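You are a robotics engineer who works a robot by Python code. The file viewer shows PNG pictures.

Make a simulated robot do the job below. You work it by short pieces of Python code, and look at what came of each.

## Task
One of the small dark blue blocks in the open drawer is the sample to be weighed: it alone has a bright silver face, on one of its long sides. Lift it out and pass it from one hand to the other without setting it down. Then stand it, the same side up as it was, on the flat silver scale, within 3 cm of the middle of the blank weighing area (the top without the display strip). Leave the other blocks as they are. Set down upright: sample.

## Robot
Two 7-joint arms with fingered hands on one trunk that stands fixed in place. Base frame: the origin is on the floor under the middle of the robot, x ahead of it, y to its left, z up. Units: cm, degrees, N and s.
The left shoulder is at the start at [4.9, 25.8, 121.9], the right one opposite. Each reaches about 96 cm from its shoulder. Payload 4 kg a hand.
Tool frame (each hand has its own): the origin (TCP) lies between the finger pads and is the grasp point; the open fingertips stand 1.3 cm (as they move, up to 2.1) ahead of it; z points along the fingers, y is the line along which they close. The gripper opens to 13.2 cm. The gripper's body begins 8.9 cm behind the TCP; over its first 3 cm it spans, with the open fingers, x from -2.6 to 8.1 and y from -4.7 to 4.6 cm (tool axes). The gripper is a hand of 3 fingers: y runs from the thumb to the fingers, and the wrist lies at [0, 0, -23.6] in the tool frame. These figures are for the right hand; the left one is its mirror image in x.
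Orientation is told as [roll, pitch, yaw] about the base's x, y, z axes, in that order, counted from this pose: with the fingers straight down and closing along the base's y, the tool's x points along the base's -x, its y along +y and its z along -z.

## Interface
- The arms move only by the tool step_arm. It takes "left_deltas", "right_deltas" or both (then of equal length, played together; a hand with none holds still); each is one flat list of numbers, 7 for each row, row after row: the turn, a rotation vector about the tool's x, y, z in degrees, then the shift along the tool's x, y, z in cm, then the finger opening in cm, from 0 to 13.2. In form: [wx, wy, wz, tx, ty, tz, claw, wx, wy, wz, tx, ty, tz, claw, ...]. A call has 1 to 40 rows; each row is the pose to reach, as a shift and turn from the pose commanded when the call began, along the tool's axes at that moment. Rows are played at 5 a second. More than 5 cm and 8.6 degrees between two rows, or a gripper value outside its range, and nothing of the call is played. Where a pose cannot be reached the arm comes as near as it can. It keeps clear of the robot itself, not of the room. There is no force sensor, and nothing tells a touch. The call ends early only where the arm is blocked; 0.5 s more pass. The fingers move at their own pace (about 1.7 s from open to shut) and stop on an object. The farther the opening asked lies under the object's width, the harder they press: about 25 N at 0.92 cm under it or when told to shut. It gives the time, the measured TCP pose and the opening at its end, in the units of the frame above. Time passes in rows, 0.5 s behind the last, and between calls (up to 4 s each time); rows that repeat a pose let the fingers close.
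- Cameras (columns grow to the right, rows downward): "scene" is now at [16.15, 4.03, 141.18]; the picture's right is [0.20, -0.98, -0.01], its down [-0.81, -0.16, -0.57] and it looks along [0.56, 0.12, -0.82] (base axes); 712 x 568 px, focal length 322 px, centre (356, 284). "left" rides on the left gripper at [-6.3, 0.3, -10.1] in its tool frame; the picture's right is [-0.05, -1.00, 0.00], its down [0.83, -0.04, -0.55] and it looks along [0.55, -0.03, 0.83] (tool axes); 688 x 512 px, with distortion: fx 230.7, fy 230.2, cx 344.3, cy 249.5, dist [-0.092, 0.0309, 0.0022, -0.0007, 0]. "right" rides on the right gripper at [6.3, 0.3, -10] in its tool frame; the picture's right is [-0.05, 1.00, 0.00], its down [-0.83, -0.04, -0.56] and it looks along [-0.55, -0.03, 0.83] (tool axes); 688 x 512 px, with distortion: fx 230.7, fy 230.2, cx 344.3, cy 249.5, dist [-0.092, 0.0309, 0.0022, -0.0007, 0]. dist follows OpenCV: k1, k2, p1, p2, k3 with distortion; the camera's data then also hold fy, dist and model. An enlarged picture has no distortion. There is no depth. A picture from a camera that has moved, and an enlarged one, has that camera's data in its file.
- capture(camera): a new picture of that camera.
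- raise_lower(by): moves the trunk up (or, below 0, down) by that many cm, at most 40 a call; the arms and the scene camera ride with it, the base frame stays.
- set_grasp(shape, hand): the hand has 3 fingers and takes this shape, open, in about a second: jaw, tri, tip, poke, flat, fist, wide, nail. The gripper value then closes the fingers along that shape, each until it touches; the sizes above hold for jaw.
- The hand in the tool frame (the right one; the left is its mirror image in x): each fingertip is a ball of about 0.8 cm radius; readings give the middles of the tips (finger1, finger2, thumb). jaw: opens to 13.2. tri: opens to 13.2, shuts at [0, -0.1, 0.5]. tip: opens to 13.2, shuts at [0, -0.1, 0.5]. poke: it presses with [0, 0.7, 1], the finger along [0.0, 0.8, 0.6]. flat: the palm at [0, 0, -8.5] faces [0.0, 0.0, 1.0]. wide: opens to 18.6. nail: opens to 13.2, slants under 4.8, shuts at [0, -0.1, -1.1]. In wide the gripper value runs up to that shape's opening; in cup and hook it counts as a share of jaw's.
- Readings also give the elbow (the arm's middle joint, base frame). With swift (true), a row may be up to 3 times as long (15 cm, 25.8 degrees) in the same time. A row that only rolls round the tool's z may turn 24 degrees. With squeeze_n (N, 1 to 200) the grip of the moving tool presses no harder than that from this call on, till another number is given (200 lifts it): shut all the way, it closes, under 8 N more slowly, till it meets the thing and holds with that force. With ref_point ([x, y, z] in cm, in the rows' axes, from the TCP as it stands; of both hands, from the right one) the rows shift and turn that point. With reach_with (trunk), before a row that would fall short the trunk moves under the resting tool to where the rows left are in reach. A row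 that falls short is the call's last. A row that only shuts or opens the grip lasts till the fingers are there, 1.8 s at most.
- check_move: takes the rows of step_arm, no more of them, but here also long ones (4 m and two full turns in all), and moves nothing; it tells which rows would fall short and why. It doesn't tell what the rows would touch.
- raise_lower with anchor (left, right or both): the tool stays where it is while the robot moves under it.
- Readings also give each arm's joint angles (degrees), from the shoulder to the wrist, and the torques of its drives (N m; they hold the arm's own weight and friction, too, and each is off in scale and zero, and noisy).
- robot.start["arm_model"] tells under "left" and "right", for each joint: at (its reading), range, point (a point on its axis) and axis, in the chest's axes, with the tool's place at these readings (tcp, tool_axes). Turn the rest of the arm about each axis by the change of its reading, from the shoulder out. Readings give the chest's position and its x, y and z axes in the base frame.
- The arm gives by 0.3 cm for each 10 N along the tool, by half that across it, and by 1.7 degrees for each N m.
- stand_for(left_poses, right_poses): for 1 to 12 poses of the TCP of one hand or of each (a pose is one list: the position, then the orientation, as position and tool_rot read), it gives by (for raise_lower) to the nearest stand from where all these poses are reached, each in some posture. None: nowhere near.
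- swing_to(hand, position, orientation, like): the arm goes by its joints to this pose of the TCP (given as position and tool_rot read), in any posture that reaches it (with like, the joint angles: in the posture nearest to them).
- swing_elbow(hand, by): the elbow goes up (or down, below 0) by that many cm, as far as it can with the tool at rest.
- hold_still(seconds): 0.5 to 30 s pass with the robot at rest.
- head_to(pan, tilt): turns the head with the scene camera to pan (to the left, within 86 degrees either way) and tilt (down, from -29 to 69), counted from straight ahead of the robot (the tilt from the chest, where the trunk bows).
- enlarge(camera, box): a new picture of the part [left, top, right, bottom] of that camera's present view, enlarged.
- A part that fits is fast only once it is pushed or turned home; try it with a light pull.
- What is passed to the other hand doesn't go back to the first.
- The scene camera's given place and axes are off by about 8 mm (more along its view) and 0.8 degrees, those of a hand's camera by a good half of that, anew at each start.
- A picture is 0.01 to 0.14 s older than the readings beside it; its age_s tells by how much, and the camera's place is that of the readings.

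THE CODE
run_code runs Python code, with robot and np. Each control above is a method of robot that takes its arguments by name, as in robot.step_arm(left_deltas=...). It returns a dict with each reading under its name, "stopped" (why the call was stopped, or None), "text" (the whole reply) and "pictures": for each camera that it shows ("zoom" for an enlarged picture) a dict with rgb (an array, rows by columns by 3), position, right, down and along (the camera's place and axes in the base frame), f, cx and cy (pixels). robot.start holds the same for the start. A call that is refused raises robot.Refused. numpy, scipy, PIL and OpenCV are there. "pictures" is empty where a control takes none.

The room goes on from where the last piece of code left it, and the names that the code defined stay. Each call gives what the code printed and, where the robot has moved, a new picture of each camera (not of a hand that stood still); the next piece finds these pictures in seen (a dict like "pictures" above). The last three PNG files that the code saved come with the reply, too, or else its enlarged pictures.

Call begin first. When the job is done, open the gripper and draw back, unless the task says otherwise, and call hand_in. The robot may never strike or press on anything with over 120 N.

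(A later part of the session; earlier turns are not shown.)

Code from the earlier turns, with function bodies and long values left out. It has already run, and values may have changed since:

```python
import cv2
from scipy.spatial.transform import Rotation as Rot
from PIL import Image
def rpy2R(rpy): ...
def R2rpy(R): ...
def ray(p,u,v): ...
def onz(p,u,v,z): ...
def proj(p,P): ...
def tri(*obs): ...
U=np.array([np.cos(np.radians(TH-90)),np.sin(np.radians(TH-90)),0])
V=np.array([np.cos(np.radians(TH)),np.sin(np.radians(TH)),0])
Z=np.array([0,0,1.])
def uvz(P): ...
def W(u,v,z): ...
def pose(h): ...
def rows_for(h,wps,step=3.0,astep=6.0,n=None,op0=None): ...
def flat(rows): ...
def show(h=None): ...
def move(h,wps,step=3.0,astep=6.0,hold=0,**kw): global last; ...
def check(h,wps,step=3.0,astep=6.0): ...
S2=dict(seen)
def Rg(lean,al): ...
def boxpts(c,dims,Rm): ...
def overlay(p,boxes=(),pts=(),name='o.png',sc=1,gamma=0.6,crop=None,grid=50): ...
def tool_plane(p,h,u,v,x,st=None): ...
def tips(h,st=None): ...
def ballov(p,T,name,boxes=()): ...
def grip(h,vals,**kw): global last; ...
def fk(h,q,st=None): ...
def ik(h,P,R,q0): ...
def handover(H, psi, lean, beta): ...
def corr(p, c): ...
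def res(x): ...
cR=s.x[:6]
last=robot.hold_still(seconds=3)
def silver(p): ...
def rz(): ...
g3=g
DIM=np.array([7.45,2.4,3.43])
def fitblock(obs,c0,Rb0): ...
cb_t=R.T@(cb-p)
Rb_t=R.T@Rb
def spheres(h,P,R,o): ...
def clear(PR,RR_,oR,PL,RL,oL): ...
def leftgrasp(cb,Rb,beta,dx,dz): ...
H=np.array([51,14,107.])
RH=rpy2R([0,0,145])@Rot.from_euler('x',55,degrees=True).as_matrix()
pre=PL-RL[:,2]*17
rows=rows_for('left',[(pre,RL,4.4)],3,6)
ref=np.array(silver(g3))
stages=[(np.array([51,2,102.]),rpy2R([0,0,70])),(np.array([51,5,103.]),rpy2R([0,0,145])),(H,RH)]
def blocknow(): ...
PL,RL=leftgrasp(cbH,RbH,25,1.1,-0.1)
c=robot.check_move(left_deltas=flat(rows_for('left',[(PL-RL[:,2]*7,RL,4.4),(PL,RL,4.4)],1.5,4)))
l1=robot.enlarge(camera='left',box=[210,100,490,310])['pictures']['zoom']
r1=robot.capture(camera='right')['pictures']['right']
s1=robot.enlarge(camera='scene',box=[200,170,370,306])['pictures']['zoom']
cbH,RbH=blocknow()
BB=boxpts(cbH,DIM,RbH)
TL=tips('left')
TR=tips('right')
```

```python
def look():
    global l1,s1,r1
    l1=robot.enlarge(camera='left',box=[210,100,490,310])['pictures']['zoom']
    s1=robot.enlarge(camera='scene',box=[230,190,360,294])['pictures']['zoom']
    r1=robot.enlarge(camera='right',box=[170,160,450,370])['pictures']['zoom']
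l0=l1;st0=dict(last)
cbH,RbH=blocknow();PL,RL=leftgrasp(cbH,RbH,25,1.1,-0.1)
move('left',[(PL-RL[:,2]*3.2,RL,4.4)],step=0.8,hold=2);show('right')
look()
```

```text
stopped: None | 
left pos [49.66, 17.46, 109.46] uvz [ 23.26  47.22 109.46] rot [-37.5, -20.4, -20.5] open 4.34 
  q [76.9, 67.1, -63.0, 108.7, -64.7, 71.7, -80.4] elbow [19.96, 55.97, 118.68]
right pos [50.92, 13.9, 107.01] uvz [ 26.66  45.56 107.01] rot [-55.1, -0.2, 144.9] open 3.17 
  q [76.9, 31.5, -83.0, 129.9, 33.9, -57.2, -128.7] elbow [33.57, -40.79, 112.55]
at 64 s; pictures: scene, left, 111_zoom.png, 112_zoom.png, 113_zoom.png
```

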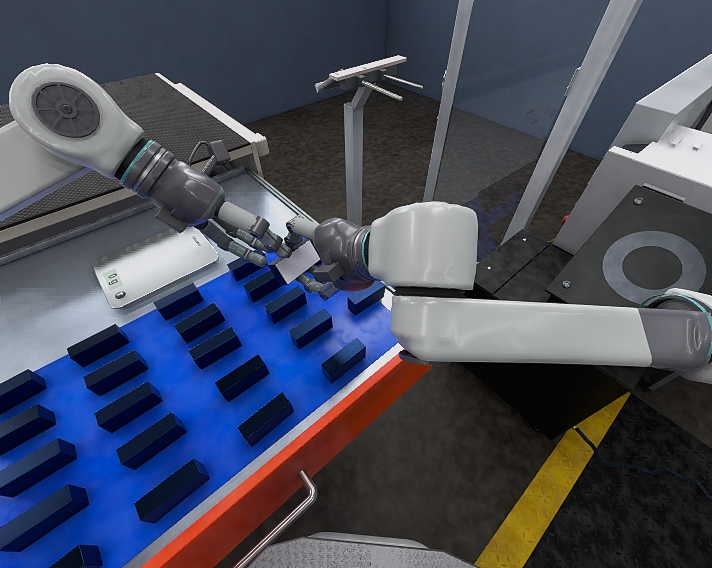

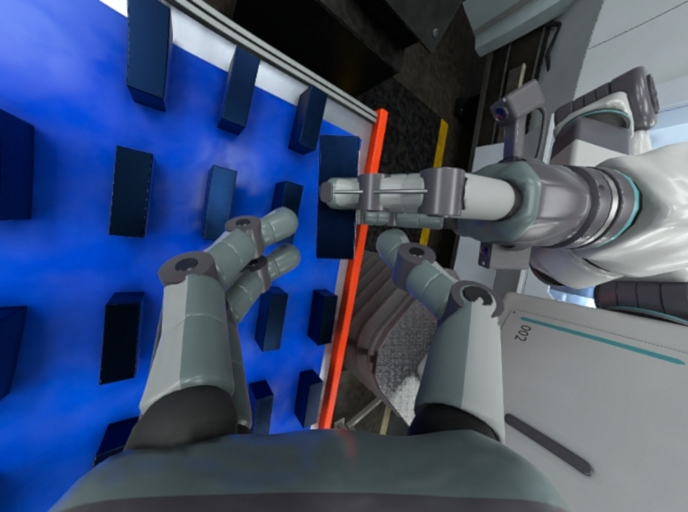

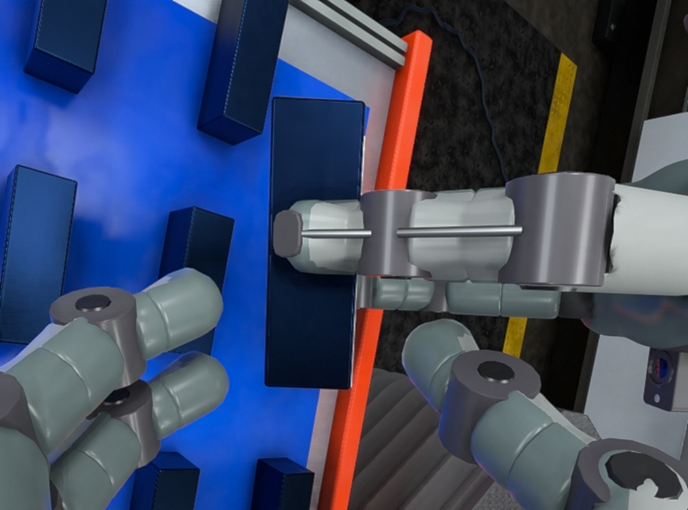

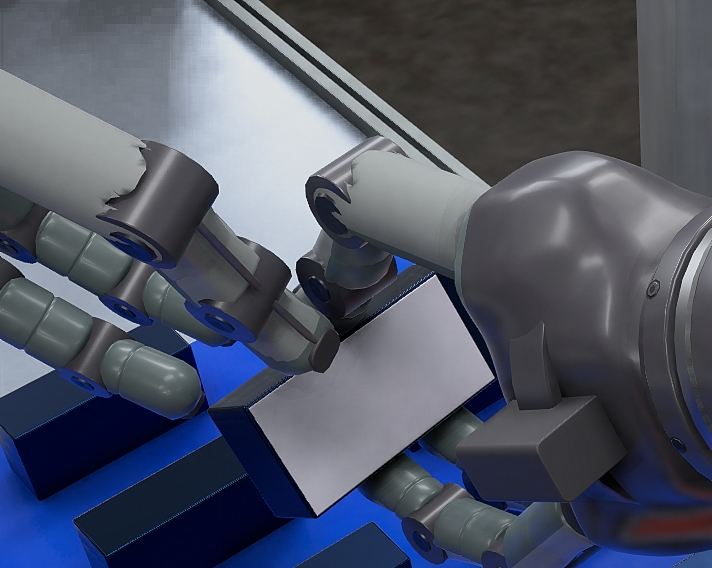

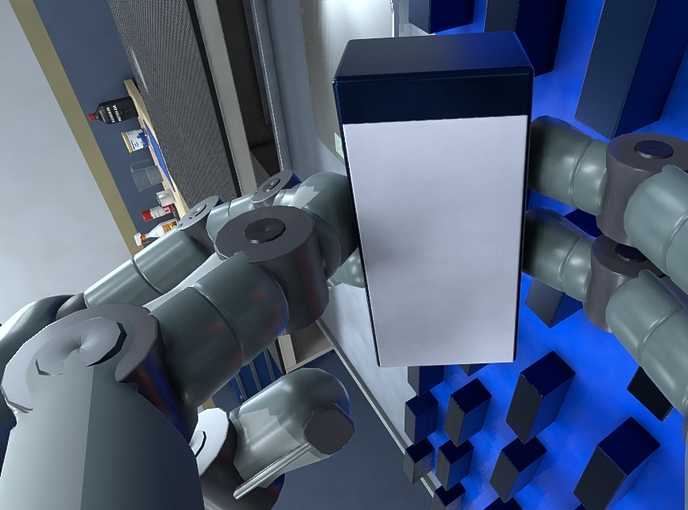

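```python
l00=l1;st00=dict(last)
cbH,RbH=blocknow();PL,RL=leftgrasp(cbH,RbH,25,1.15,-0.1)
move('left',[(PL-RL[:,2]*1.2,RL,4.0)],step=0.5,hold=2);show('right');print(silver(rz()))
cbH,RbH=blocknow();print('left tips in block frame',(tips('left')-cbH)@RbH)
look()
```

```text
stopped: None | 
left pos [49.7, 16.14, 108.19] uvz [ 24.22  46.3  108.19] rot [-37.5, -20.4, -20.5] open 3.87 
  q [75.9, 65.8, -63.9, 109.2, -66.4, 69.9, -79.6] elbow [20.83, 55.49, 117.99]
right pos [50.91, 13.9, 107.01] uvz [ 26.65  45.55 107.01] rot [-55.1, -0.2, 144.9] open 3.17 
  q [76.9, 31.5, -83.0, 129.9, 33.9, -57.2, -128.7] elbow [33.57, -40.79, 112.55]
((254, 201), (472, 191))
left tips in block frame [[ 0.54 -2.8   1.65]
 [ 2.74 -2.85  0.62]
 [ 1.73  2.98  1.33]]
at 66 s; pictures: scene, left, 117_zoom.png, 118_zoom.png, 119_zoom.png
```

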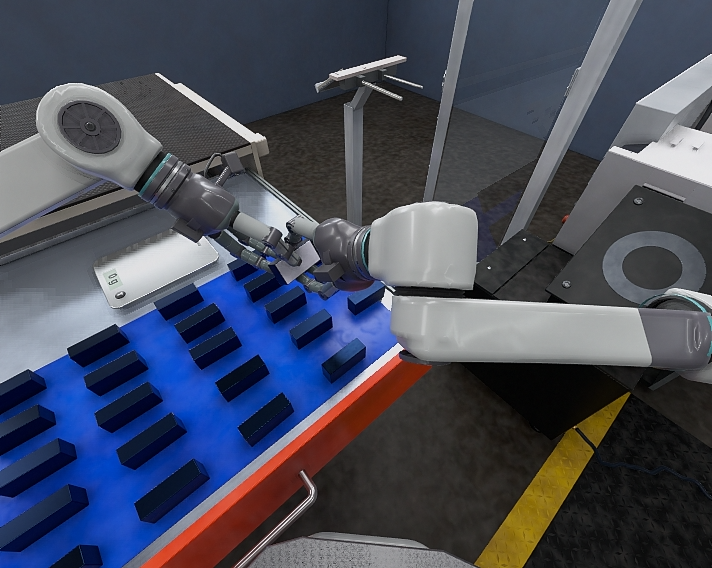

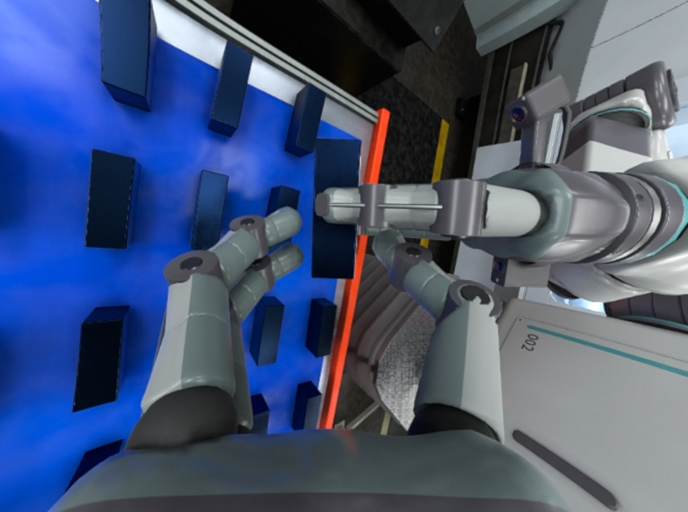

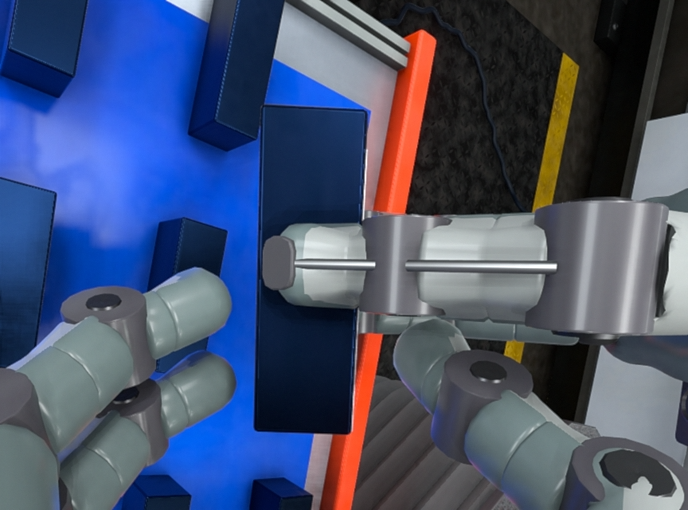

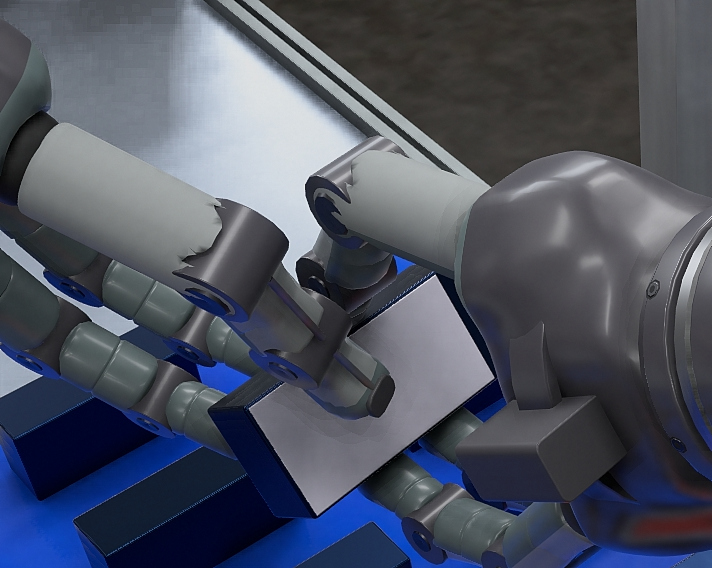

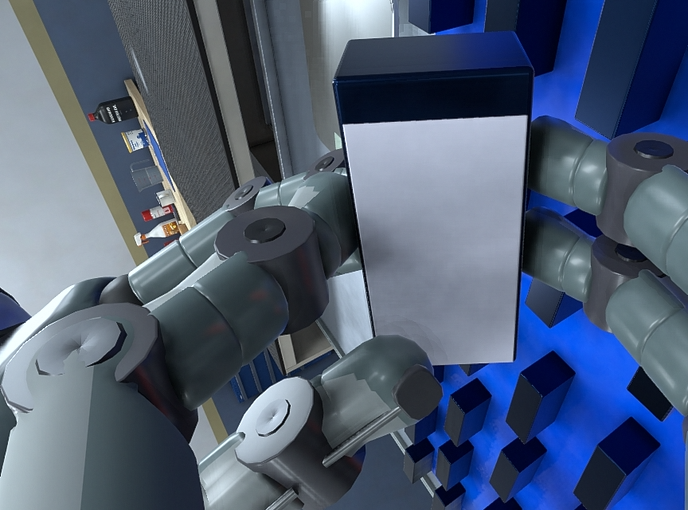

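```python
cbH,RbH=blocknow()
P_=lambda sg: cbH+RbH@(np.array(sg)*DIM/2)
ob={(1,1,1):(249,408),(1,1,-1):(317,517),(1,-1,1):(209,409),(1,-1,-1):(276,517)}
off=np.mean([np.array(v)-proj(s1,P_(k))[0] for k,v in ob.items()],0);print(off,[np.array(v)-proj(s1,P_(k))[0] for k,v in ob.items()])
X,e=tri((s1,*(np.array([362,388])-off)),(corr(r1,cR),395,378));print((X-cbH)@RbH,e)
TL=tips('left');print(proj(s1,TL)+off,proj(corr(r1,cR),TL))
ballov(corr(r1,cR),TL,'o1.png',[boxpts(cbH,DIM,RbH)])
s1c=dict(s1);s1c['cx']+=off[0];s1c['cy']+=off[1];ballov(s1c,TL,'o2.png',[boxpts(cbH,DIM,RbH)])
```

```text
[-28.18  -3.99] [array([-28.58,  -6.22]), array([-27.01,  -3.29]), array([-29.59,  -6.21]), array([-27.55,  -0.25])]
[1.56 3.23 0.98] [0.01, 0.01]
[[272.96 353.1 ]
 [232.93 424.98]
 [345.45 379.89]] [[378.5  178.36]
 [420.68 239.35]
 [379.41 374.04]]
at 66 s; pictures: o1.png, o2.png
```

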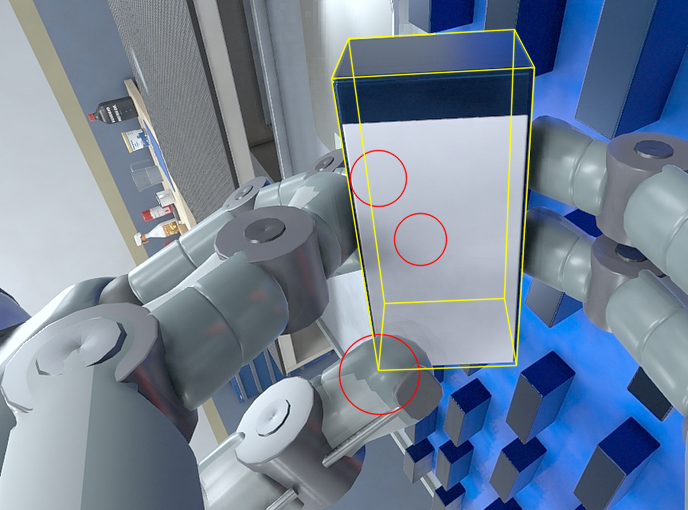

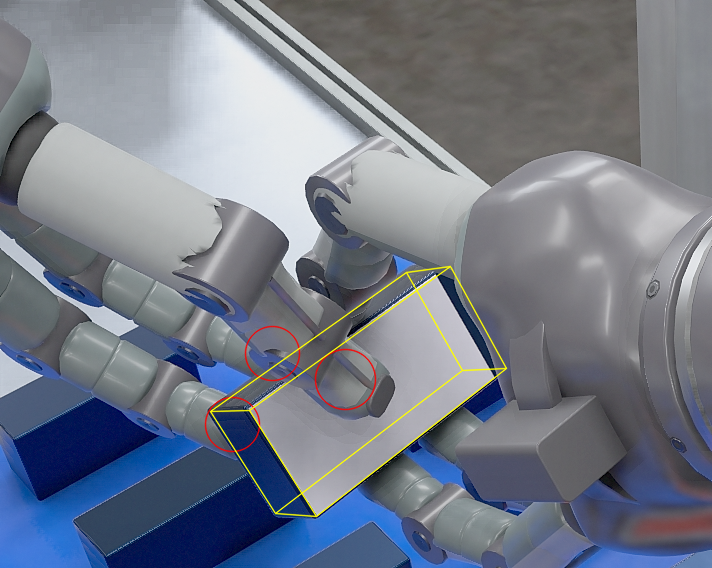

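```python
p,R=pose('left')
move('left',[(p+RbH@np.array([-0.45,-0.22,-0.95]),RL,3.9)],step=0.3,hold=2);show('right');print(silver(rz()))
cbH,RbH=blocknow();print('left tips in block frame',(tips('left')-cbH)@RbH)
look()
```

```text
stopped: None | 
left pos [49.86, 15.57, 107.24] uvz [ 24.73  46.01 107.24] rot [-38.0, -19.9, -20.3] open 3.87 
  q [75.2, 64.8, -64.4, 108.7, -67.0, 69.2, -79.5] elbow [21.2, 55.25, 117.46]
right pos [50.92, 13.9, 107.01] uvz [ 26.66  45.56 107.01] rot [-55.1, -0.2, 144.9] open 3.17 
  q [76.9, 31.5, -83.0, 129.9, 33.9, -57.2, -128.7] elbow [33.57, -40.79, 112.55]
((254, 201), (472, 191))
left tips in block frame [[ 0.1  -3.04  0.62]
 [ 2.3  -3.07 -0.4 ]
 [ 1.27  2.74  0.36]]
at 67 s; pictures: scene, left, 123_zoom.png, 124_zoom.png, 125_zoom.png
```

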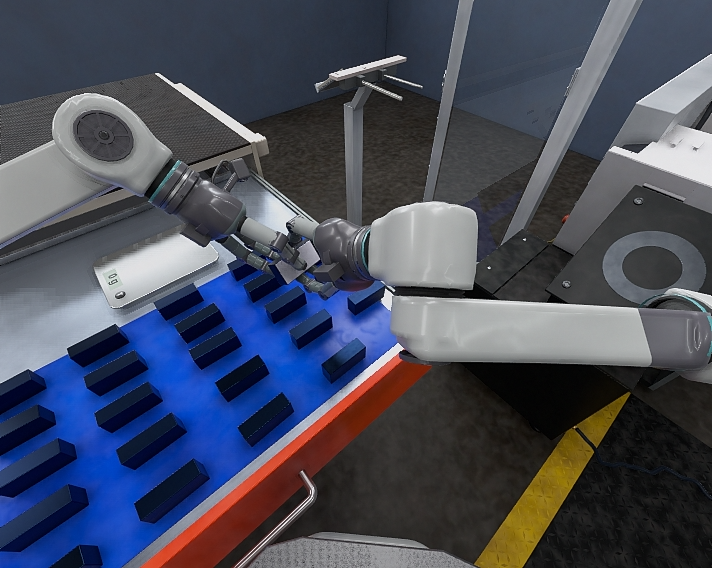

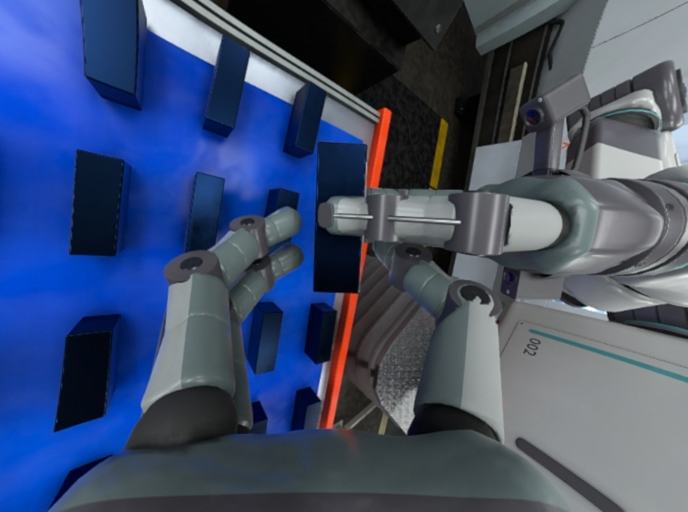

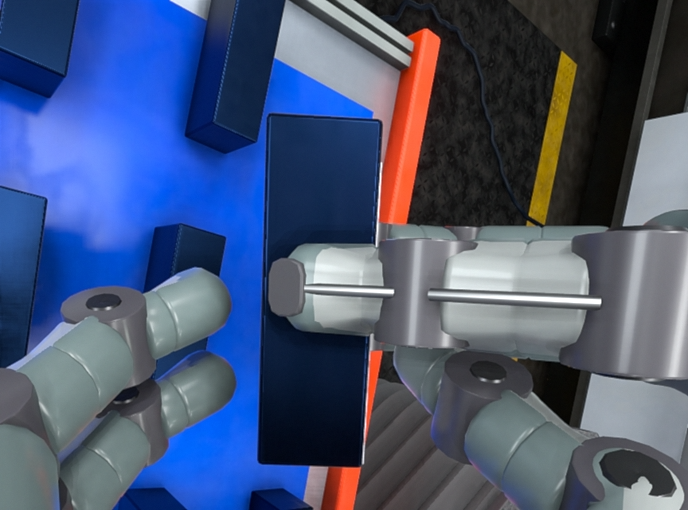

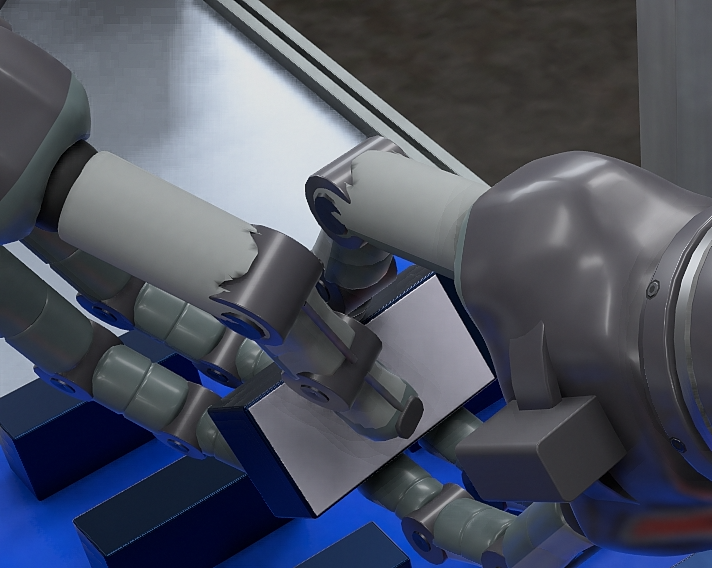

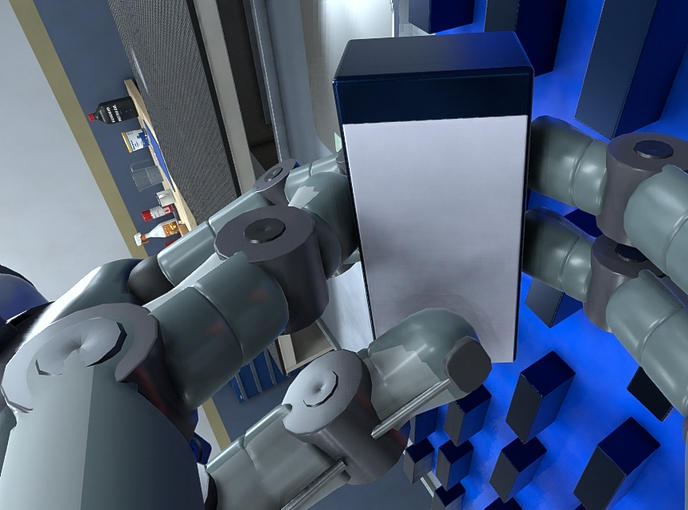

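```python
grip('left',[3.4,3.0,2.6,0,0,0,0],squeeze_n=15);show('right');print(last['right_fingertips'])
print(silver(rz()))
cbH,RbH=blocknow();print('left tips in block frame',(tips('left')-cbH)@RbH)
look()
```

```text
stopped: None | 
left pos [49.86, 15.57, 107.23] uvz [ 24.73  46.01 107.23] rot [-38.0, -19.9, -20.3] open 2.12 
  q [75.2, 64.8, -64.4, 108.7, -67.1, 69.2, -79.5] elbow [21.09, 55.27, 117.55]
[[-1.15, 1.73, 0.49], [1.2, 1.77, 0.52], [-0.04, -1.77, 0.26]]
right pos [50.9, 13.89, 107.02] uvz [ 26.65  45.54 107.02] rot [-55.1, -0.2, 144.9] open 3.17 
  q [76.9, 31.5, -83.0, 129.9, 34.0, -57.2, -128.7] elbow [33.57, -40.79, 112.55]
[[1.23, 2.27, 0.5], [-1.18, 2.37, 0.51], [-0.07, -2.27, 0.42]]
((254, 202), (472, 191))
left tips in block frame [[ 0.19 -1.98  0.66]
 [ 2.31 -2.01 -0.35]
 [ 1.29  1.52  0.43]]
at 70 s; pictures: scene, left, 129_zoom.png, 130_zoom.png, 131_zoom.png
```

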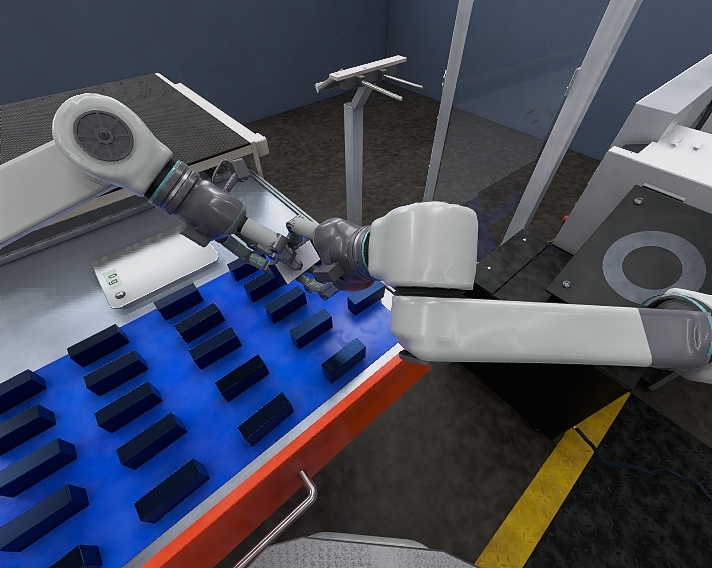

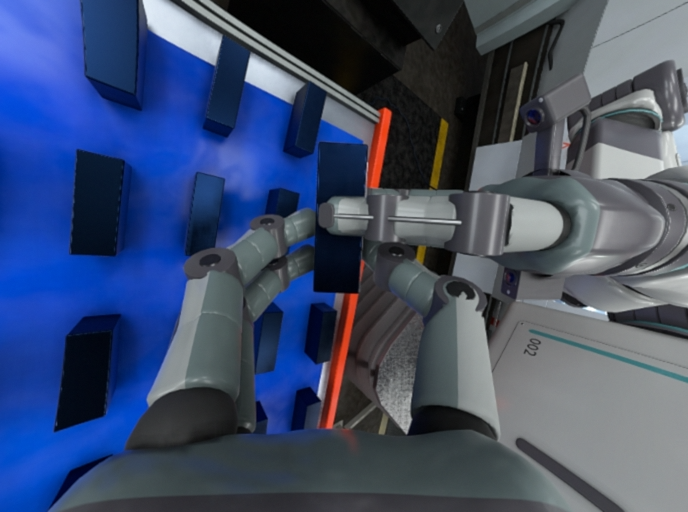

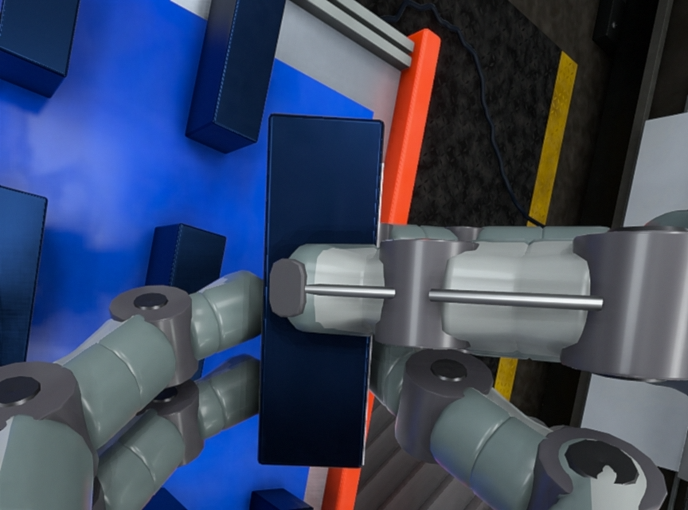

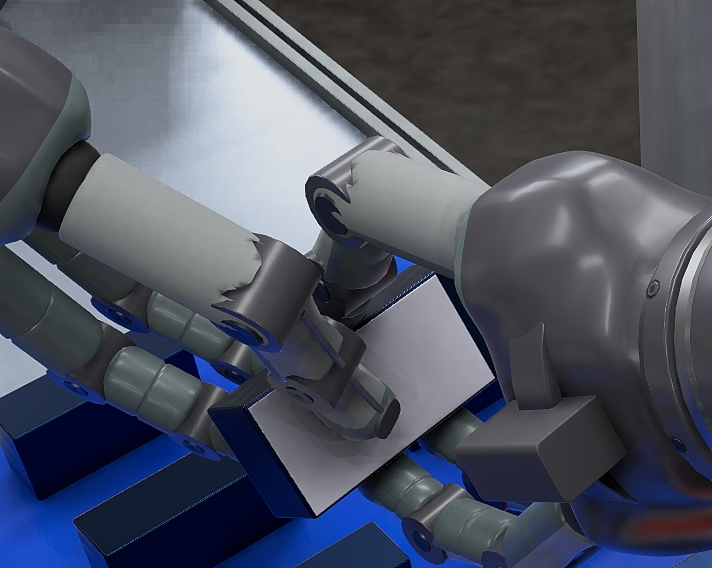

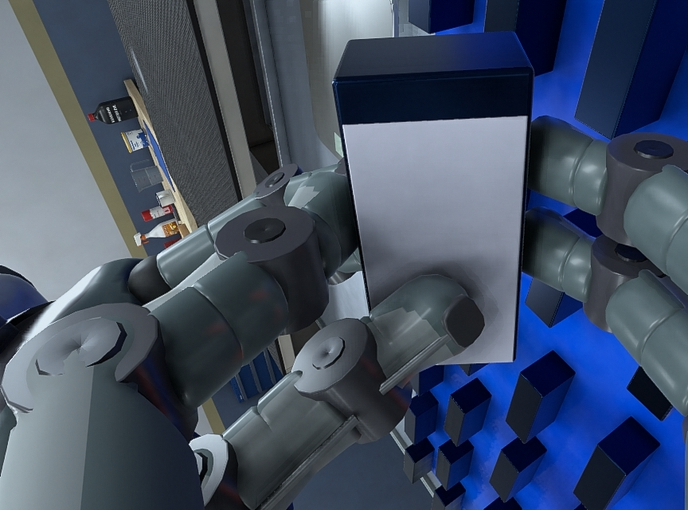

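```python
stH=dict(last);lH=l1
pL,RLn=pose('left');cbH,RbH=blocknow()
cb_real=cbH+RbH@np.array([0.17,-0.25,0.35])
cb_l=RLn.T@(cb_real-pL);Rb_l=RLn.T@RbH;print(cb_l,Rb_l)
grip('right',[3.6,4.1,4.1])
la=robot.enlarge(camera='left',box=[210,100,490,310])['pictures']['zoom']
last=robot.hold_still(seconds=4);show('left');print(last['left_fingertips'])
look()
```

```text
[-1.03  0.    0.79] [[ 0.91  0.01 -0.42]
 [ 0.   -1.   -0.01]
 [-0.42  0.   -0.91]]
stopped: None | 
right pos [50.91, 13.89, 107.05] uvz [ 26.66  45.54 107.05] rot [-55.1, -0.2, 144.9] open 4.01 
  q [76.9, 31.6, -83.0, 129.9, 34.0, -57.2, -128.7] elbow [33.57, -40.79, 112.55]
[[1.19, 2.85, 0.54], [-1.18, 2.85, 0.48], [0.01, -2.92, 0.41]]
left pos [49.85, 15.56, 107.21] uvz [ 24.73  46.   107.21] rot [-38.0, -19.9, -20.3] open 2.13 
  q [75.2, 64.8, -64.4, 108.7, -67.1, 69.2, -79.5] elbow [21.09, 55.27, 117.55]
[[-1.15, 1.73, 0.49], [1.27, 1.68, 0.49], [-0.02, -1.89, 0.37]]
at 75 s; pictures: scene, right, 136_zoom.png, 137_zoom.png, 138_zoom.png
```

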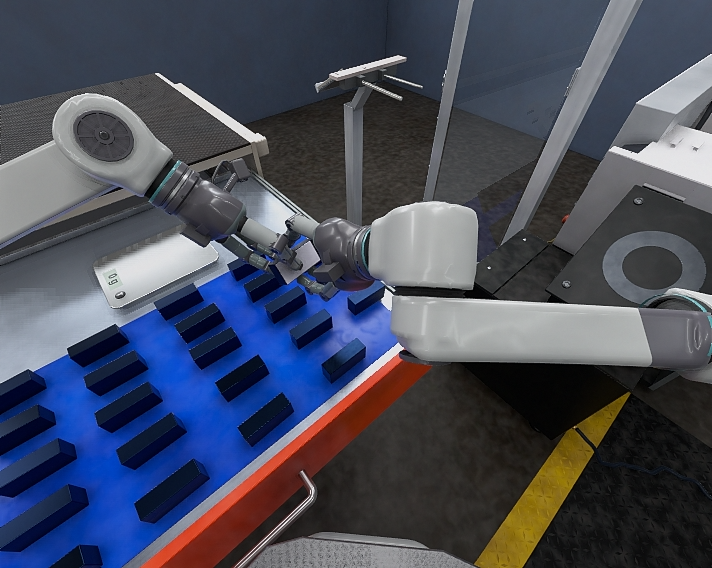

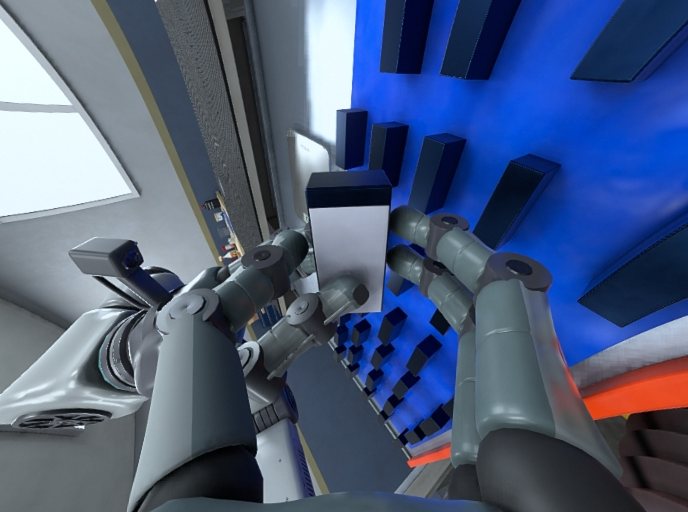

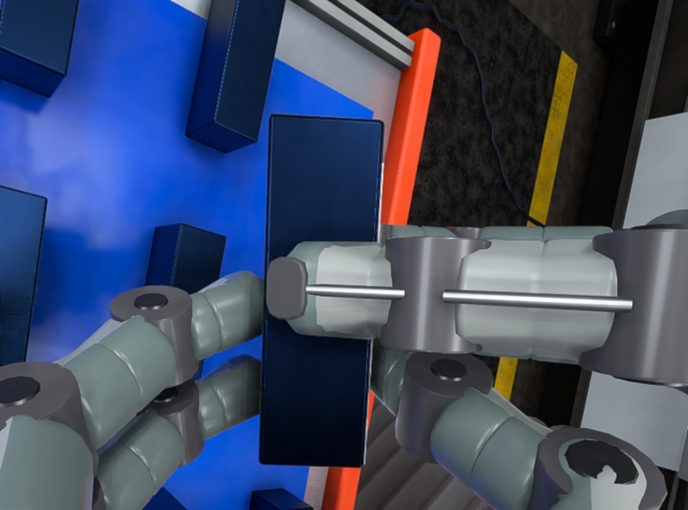

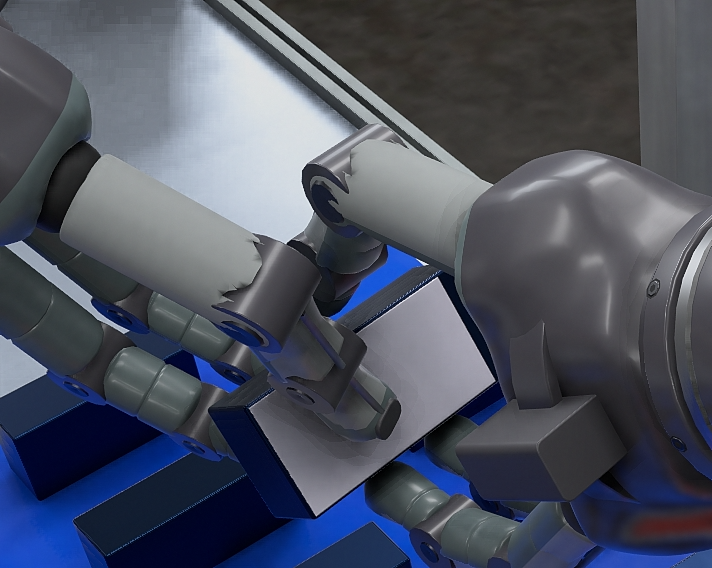

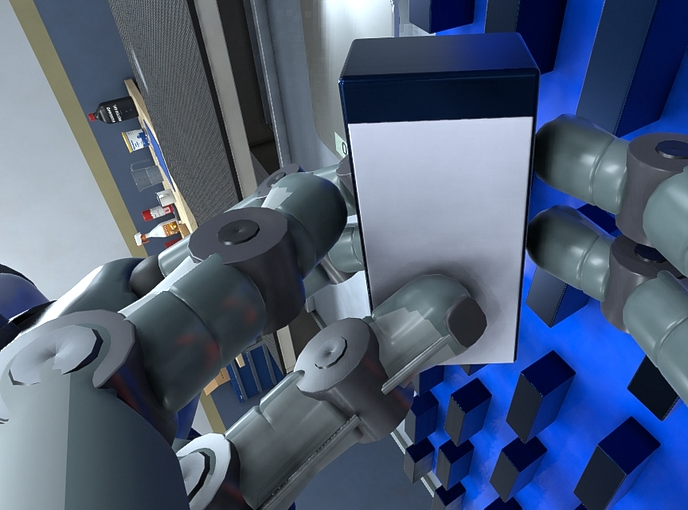

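```python
ra=r1
grip('right',[4.6,5.2,5.2])
rb=robot.enlarge(camera='right',box=[170,160,450,370])['pictures']['zoom']
last=robot.hold_still(seconds=3);show('left');print(last['left_fingertips'])
rc=robot.enlarge(camera='right',box=[170,160,450,370])['pictures']['zoom']
def shift(a,b,box,m=20):
    x0,y0,x1,y1=box
    A=cv2.cvtColor(a['rgb'],cv2.COLOR_RGB2GRAY)[y0:y1,x0:x1];B=cv2.cvtColor(b['rgb'],cv2.COLOR_RGB2GRAY)[y0-m:y1+m,x0-m:x1+m]
    r_=cv2.matchTemplate(B,A,cv2.TM_CCOEFF_NORMED);_,v,_,l=cv2.minMaxLoc(r_);return l[0]-m,l[1]-m,round(v,2)
print(shift(ra,rb,(335,105,375,145)),shift(ra,rc,(335,105,375,145)),shift(ra,rb,(505,95,535,135)),shift(ra,rc,(505,95,535,135)))
```

```text
stopped: None | 
right pos [50.91, 13.89, 107.04] uvz [ 26.66  45.54 107.04] rot [-55.1, -0.3, 144.9] open 5.13 
  q [76.9, 31.6, -83.0, 129.9, 34.0, -57.2, -128.7] elbow [33.57, -40.79, 112.55]
[[1.21, 3.35, 0.45], [-1.18, 3.44, 0.54], [0.02, -3.51, 0.33]]
left pos [49.85, 15.56, 107.21] uvz [ 24.73  46.   107.21] rot [-38.0, -19.9, -20.3] open 2.11 
  q [75.2, 64.8, -64.4, 108.7, -67.1, 69.2, -79.5] elbow [21.09, 55.27, 117.55]
[[-1.15, 1.73, 0.49], [1.27, 1.68, 0.49], [-0.01, -1.83, 0.3]]
(2, -1, 0.97) (2, -1, 0.97) (2, 0, 0.99) (1, 0, 1.0)
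at 79 s; pictures: scene, right, 141_zoom.png, 143_zoom.png
```

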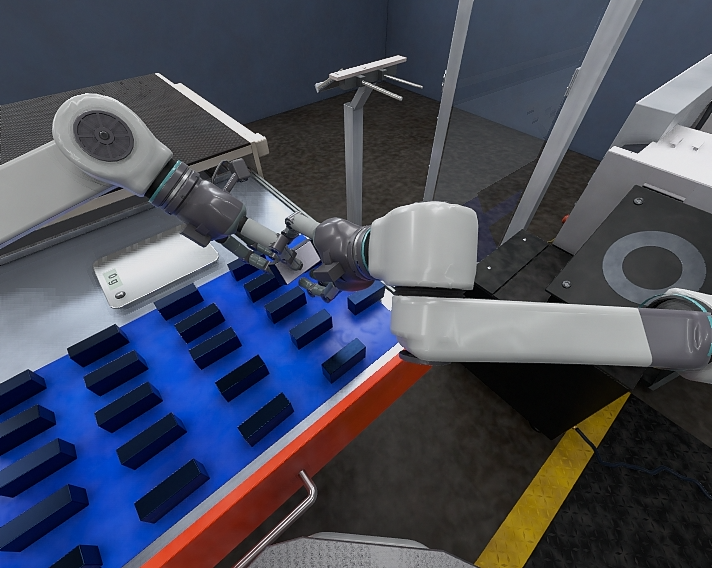

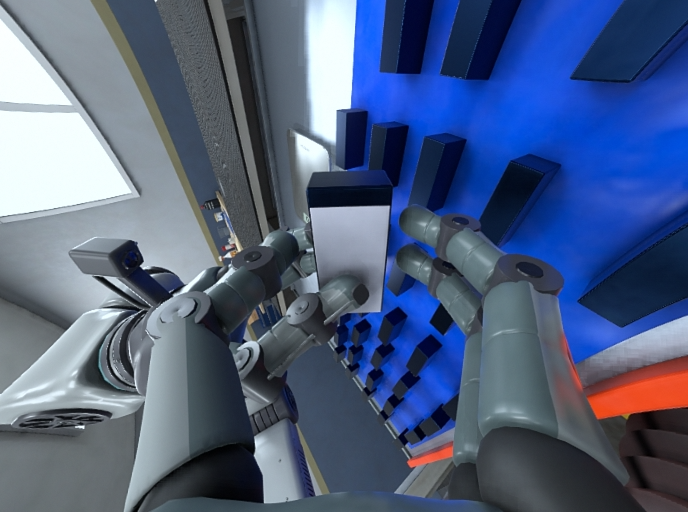

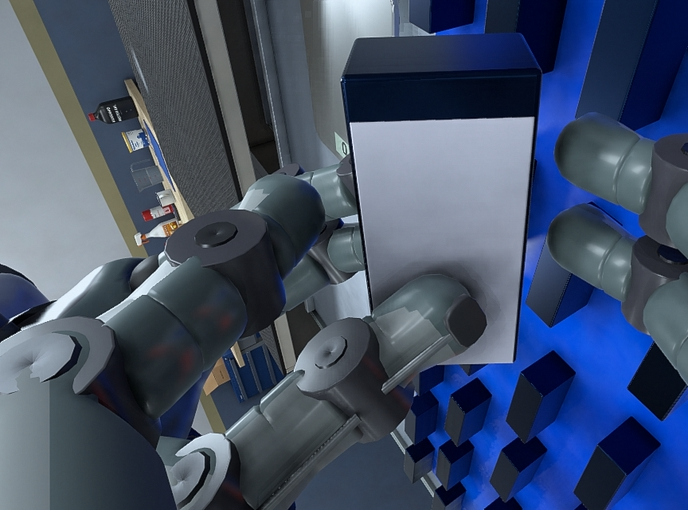

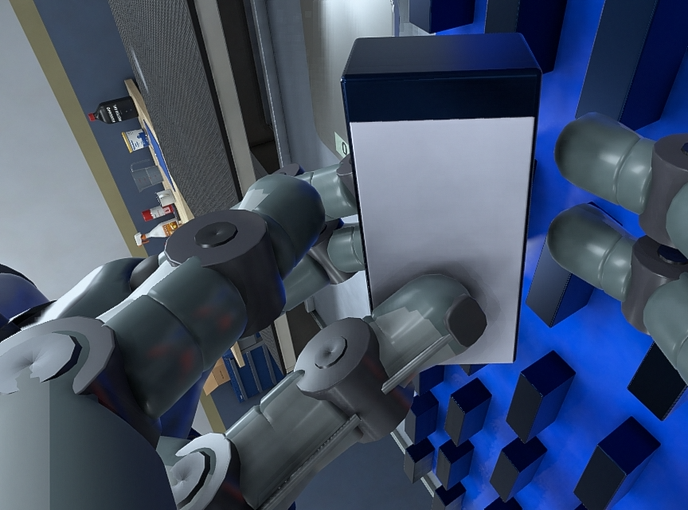

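```python
p,R=pose('right')
wps=[(p+R@np.array([0.6,0,-1.5]),None,5.2),(p+R@np.array([1.5,0,-6]),None,5.2)]
c=check('right',wps,step=0.6)
move('right',wps,step=0.6,hold=1)
rd=robot.enlarge(camera='right',box=[220,90,470,280])['pictures']['zoom']
lb=robot.enlarge(camera='left',box=[210,100,490,310])['pictures']['zoom'];stb=dict(last)
p,R=pose('right')
wps=[(np.array([50,-6,113.]),None,5.2)]
c=check('right',wps,step=2)
if 'every row is in reach' in c['text']: move('right',wps,step=2)
show('left')
```

```text
every row is in reach
right fingertips at the last pose, as now bent (base frame): [[49.5, 7.1, 107.5], [47.5, 8.4, 107.4], [50.7, 10.9, 113.1]]
stopped: None | 
right pos [49.44, 8.86, 110.43] uvz [ 29.12  40.92 110.43] rot [-55.1, -0.2, 144.9] open 5.13 
  q [79.5, 40.9, -79.3, 138.3, 41.1, -57.6, -130.4] elbow [31.45, -45.44, 114.86]
every row is in reach
right fingertips at the last pose, as now bent (base frame): [[50.1, -7.8, 110.1], [48.1, -6.5, 110.0], [51.3, -4.0, 115.7]]
stopped: None | 
right pos [50.39, -6.18, 113.15] uvz [ 40.33  30.84 113.15] rot [-54.8, -0.1, 144.1] open 5.13 
  q [81.7, 70.6, -71.2, 146.3, 66.7, -45.2, -150.1] elbow [18.47, -56.75, 119.88]
left pos [49.85, 15.55, 107.22] uvz [ 24.74  45.99 107.22] rot [-38.0, -19.9, -20.3] open 2.11 
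  q [75.1, 64.9, -64.4, 108.7, -67.0, 69.2, -79.6] elbow [21.16, 55.51, 117.75]
at 86 s; pictures: scene, right, 147_zoom.png, 148_zoom.png
```

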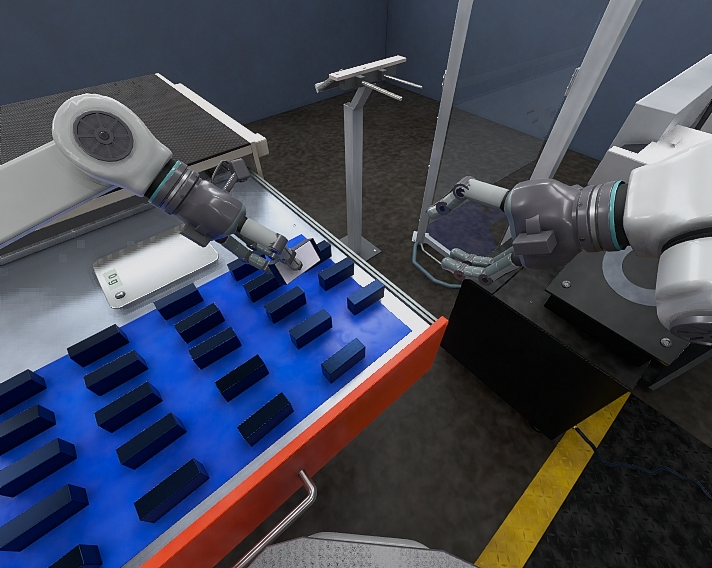

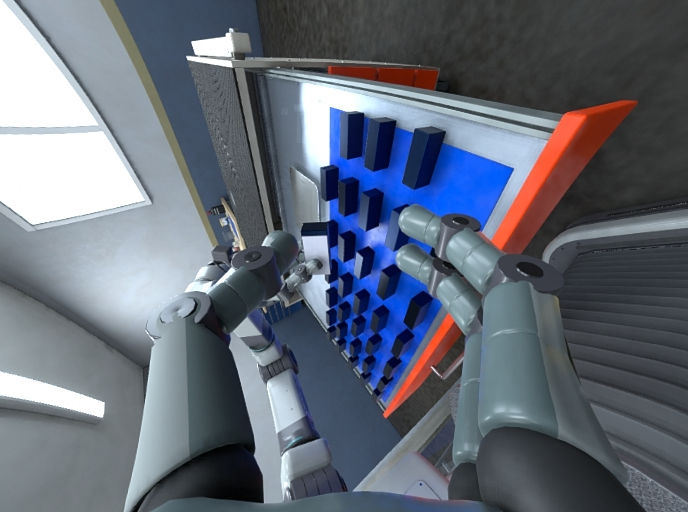

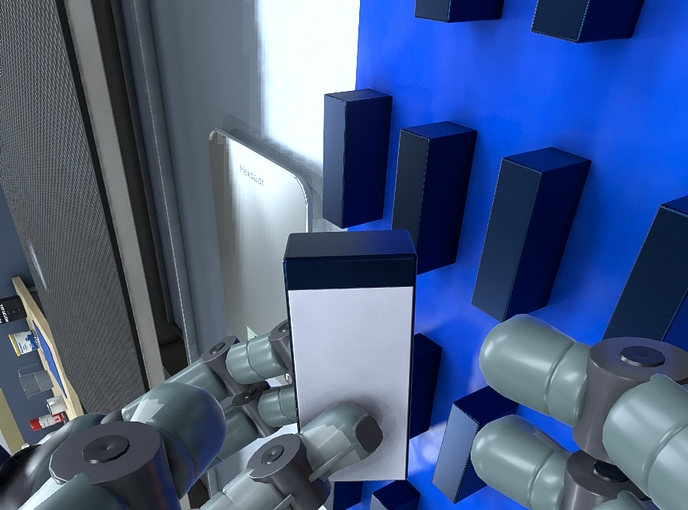

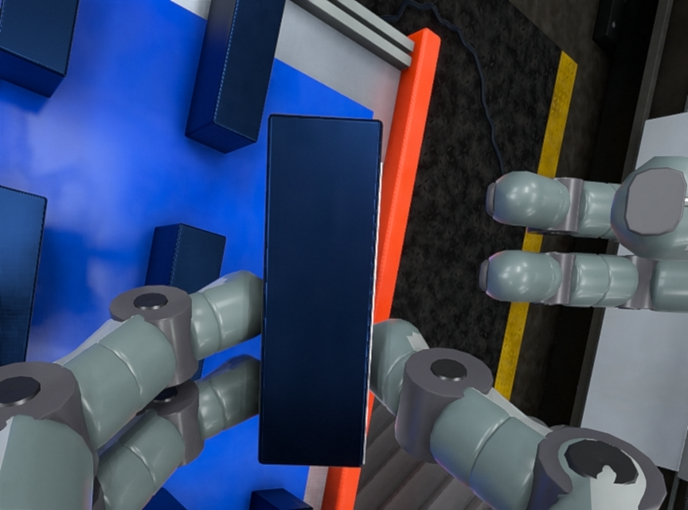

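```python
# the block settled about 1.2 deg about its Y axis (strip end down)
Rb_l=Rb_l@Rot.from_euler('y',-1.2,degrees=True).as_matrix()
print('Xb,Zb in tool',Rb_l[:,0],Rb_l[:,2])
Rb_goal=np.stack([-U,-V,Z],1)
RP=Rb_goal@Rb_l.T;print(R2rpy(RP))
def lz(): return robot.enlarge(camera='left',box=[210,100,490,310])['pictures']['zoom']
def lcheck():
    g=lz();print('block shift',shift(lb,g,(262,108,300,150)),shift(lb,g,(330,430,368,470)));return g
move('right',[(np.array([58,-6,113.]),None,5.2)],step=2)
for P_ in (W(22,50,107),W(14,68,106)):
    c=robot.check_move(left_deltas=flat(rows_for('left',[(P_,RP,0)],1.0,3.0)))
    if 'every row is in reach' not in c['text']: print(c['text']);break
    move('left',[(P_,RP,0)],step=1.0,astep=3.0,hold=2);g=lcheck()
last=robot.head_to(pan=32,tilt=36)
last=robot.hold_still(seconds=0.5)
```

```text
Xb,Zb in tool [ 0.9   0.   -0.44] [-0.44 -0.01 -0.9 ]
[ -0.37 -25.96 -44.08]
stopped: None | 
right pos [57.44, -5.62, 113.02] uvz [ 44.97  36.17 113.02] rot [-55.0, -0.3, 145.0] open 5.13 
  q [82.8, 62.3, -71.2, 133.2, 72.5, -45.3, -159.3] elbow [23.06, -54.42, 119.19]
stopped: None | 
left pos [50.69, 20.25, 106.88] uvz [ 22.05  49.93 106.88] rot [-0.2, -26.1, -44.1] open 2.1 
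  q [85.5, 66.7, -66.7, 118.2, -91.6, 77.9, -83.6] elbow [20.75, 56.05, 120.58]
block shift (2, 0, 0.72) (0, 0, 0.94)
stopped: None | 
left pos [57.71, 38.83, 106.1] uvz [ 14.06  68.12 106.1 ] rot [-0.3, -26.0, -44.0] open 2.07 
  q [79.3, 78.1, -63.0, 97.2, -81.6, 76.7, -116.6] elbow [14.43, 58.26, 120.88]
block shift (2, 0, 0.91) (-2, 0, 0.83)
at 98 s; pictures: scene, right, left, 155_zoom.png, 158_zoom.png
```

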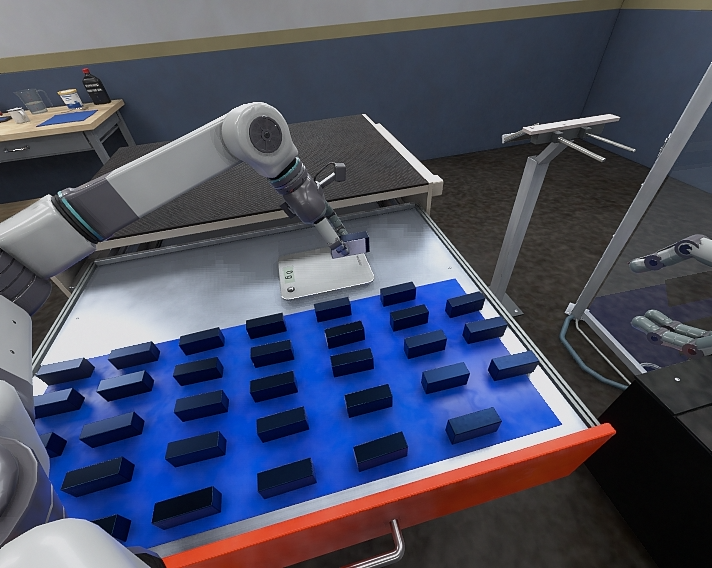

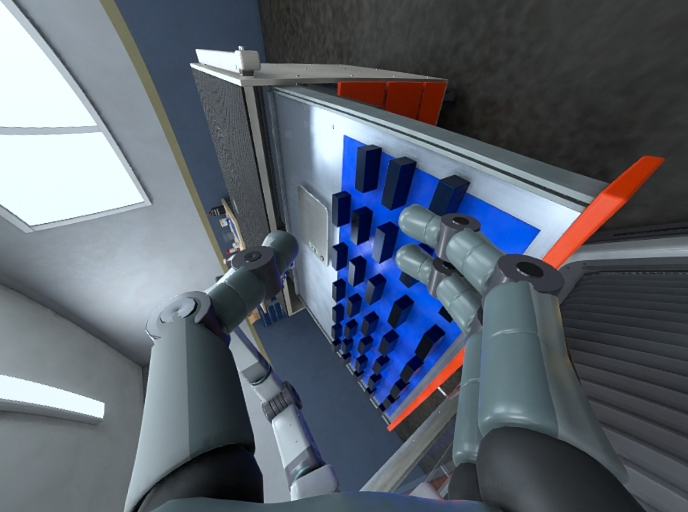

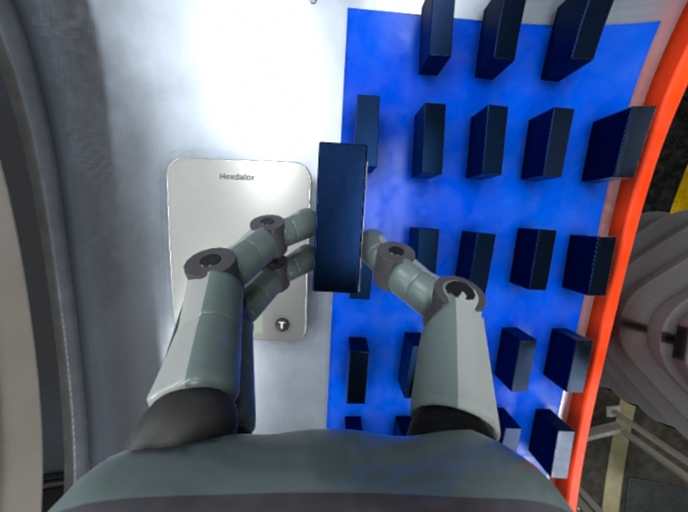

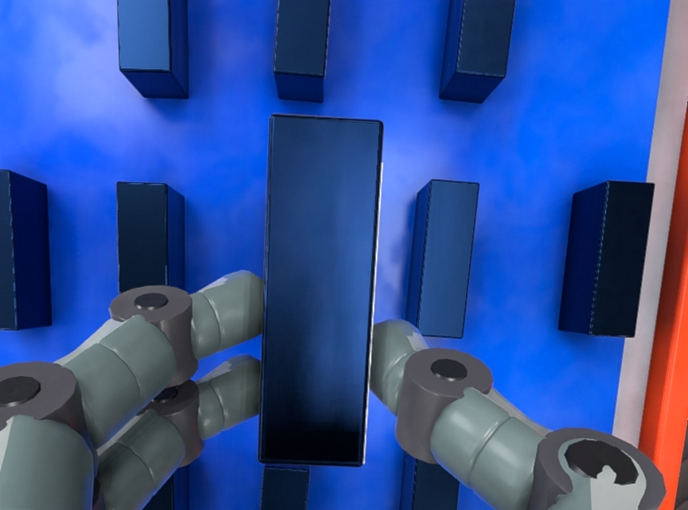

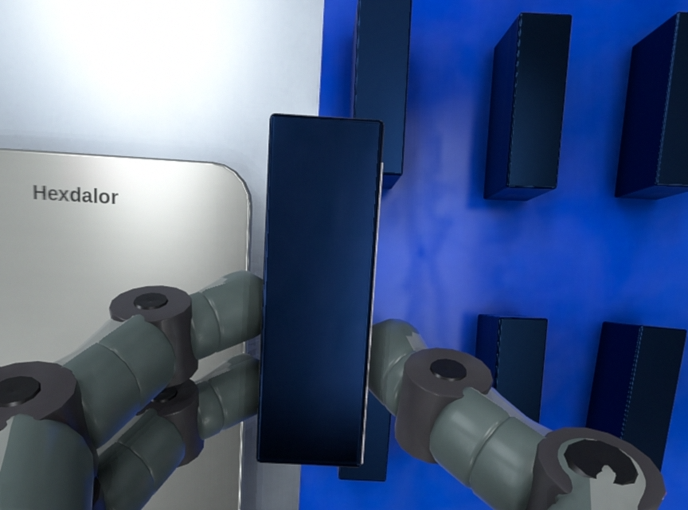

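```python
S10=dict(seen);st10=dict(last)
overlay(S10['left'],name='o1.png',crop=(150,140,330,360),sc=4,gamma=1.3,grid=20)
overlay(S2['left'],name='o2.png',crop=(390,0,680,210),sc=3,gamma=1.3,grid=20)
sA=robot.enlarge(camera='scene',box=[260,200,400,312])['pictures']['zoom']
Image.fromarray(sA['rgb']).save('o3.png')
```

```text
at 98 s; pictures: o1.png, o2.png, o3.png
```

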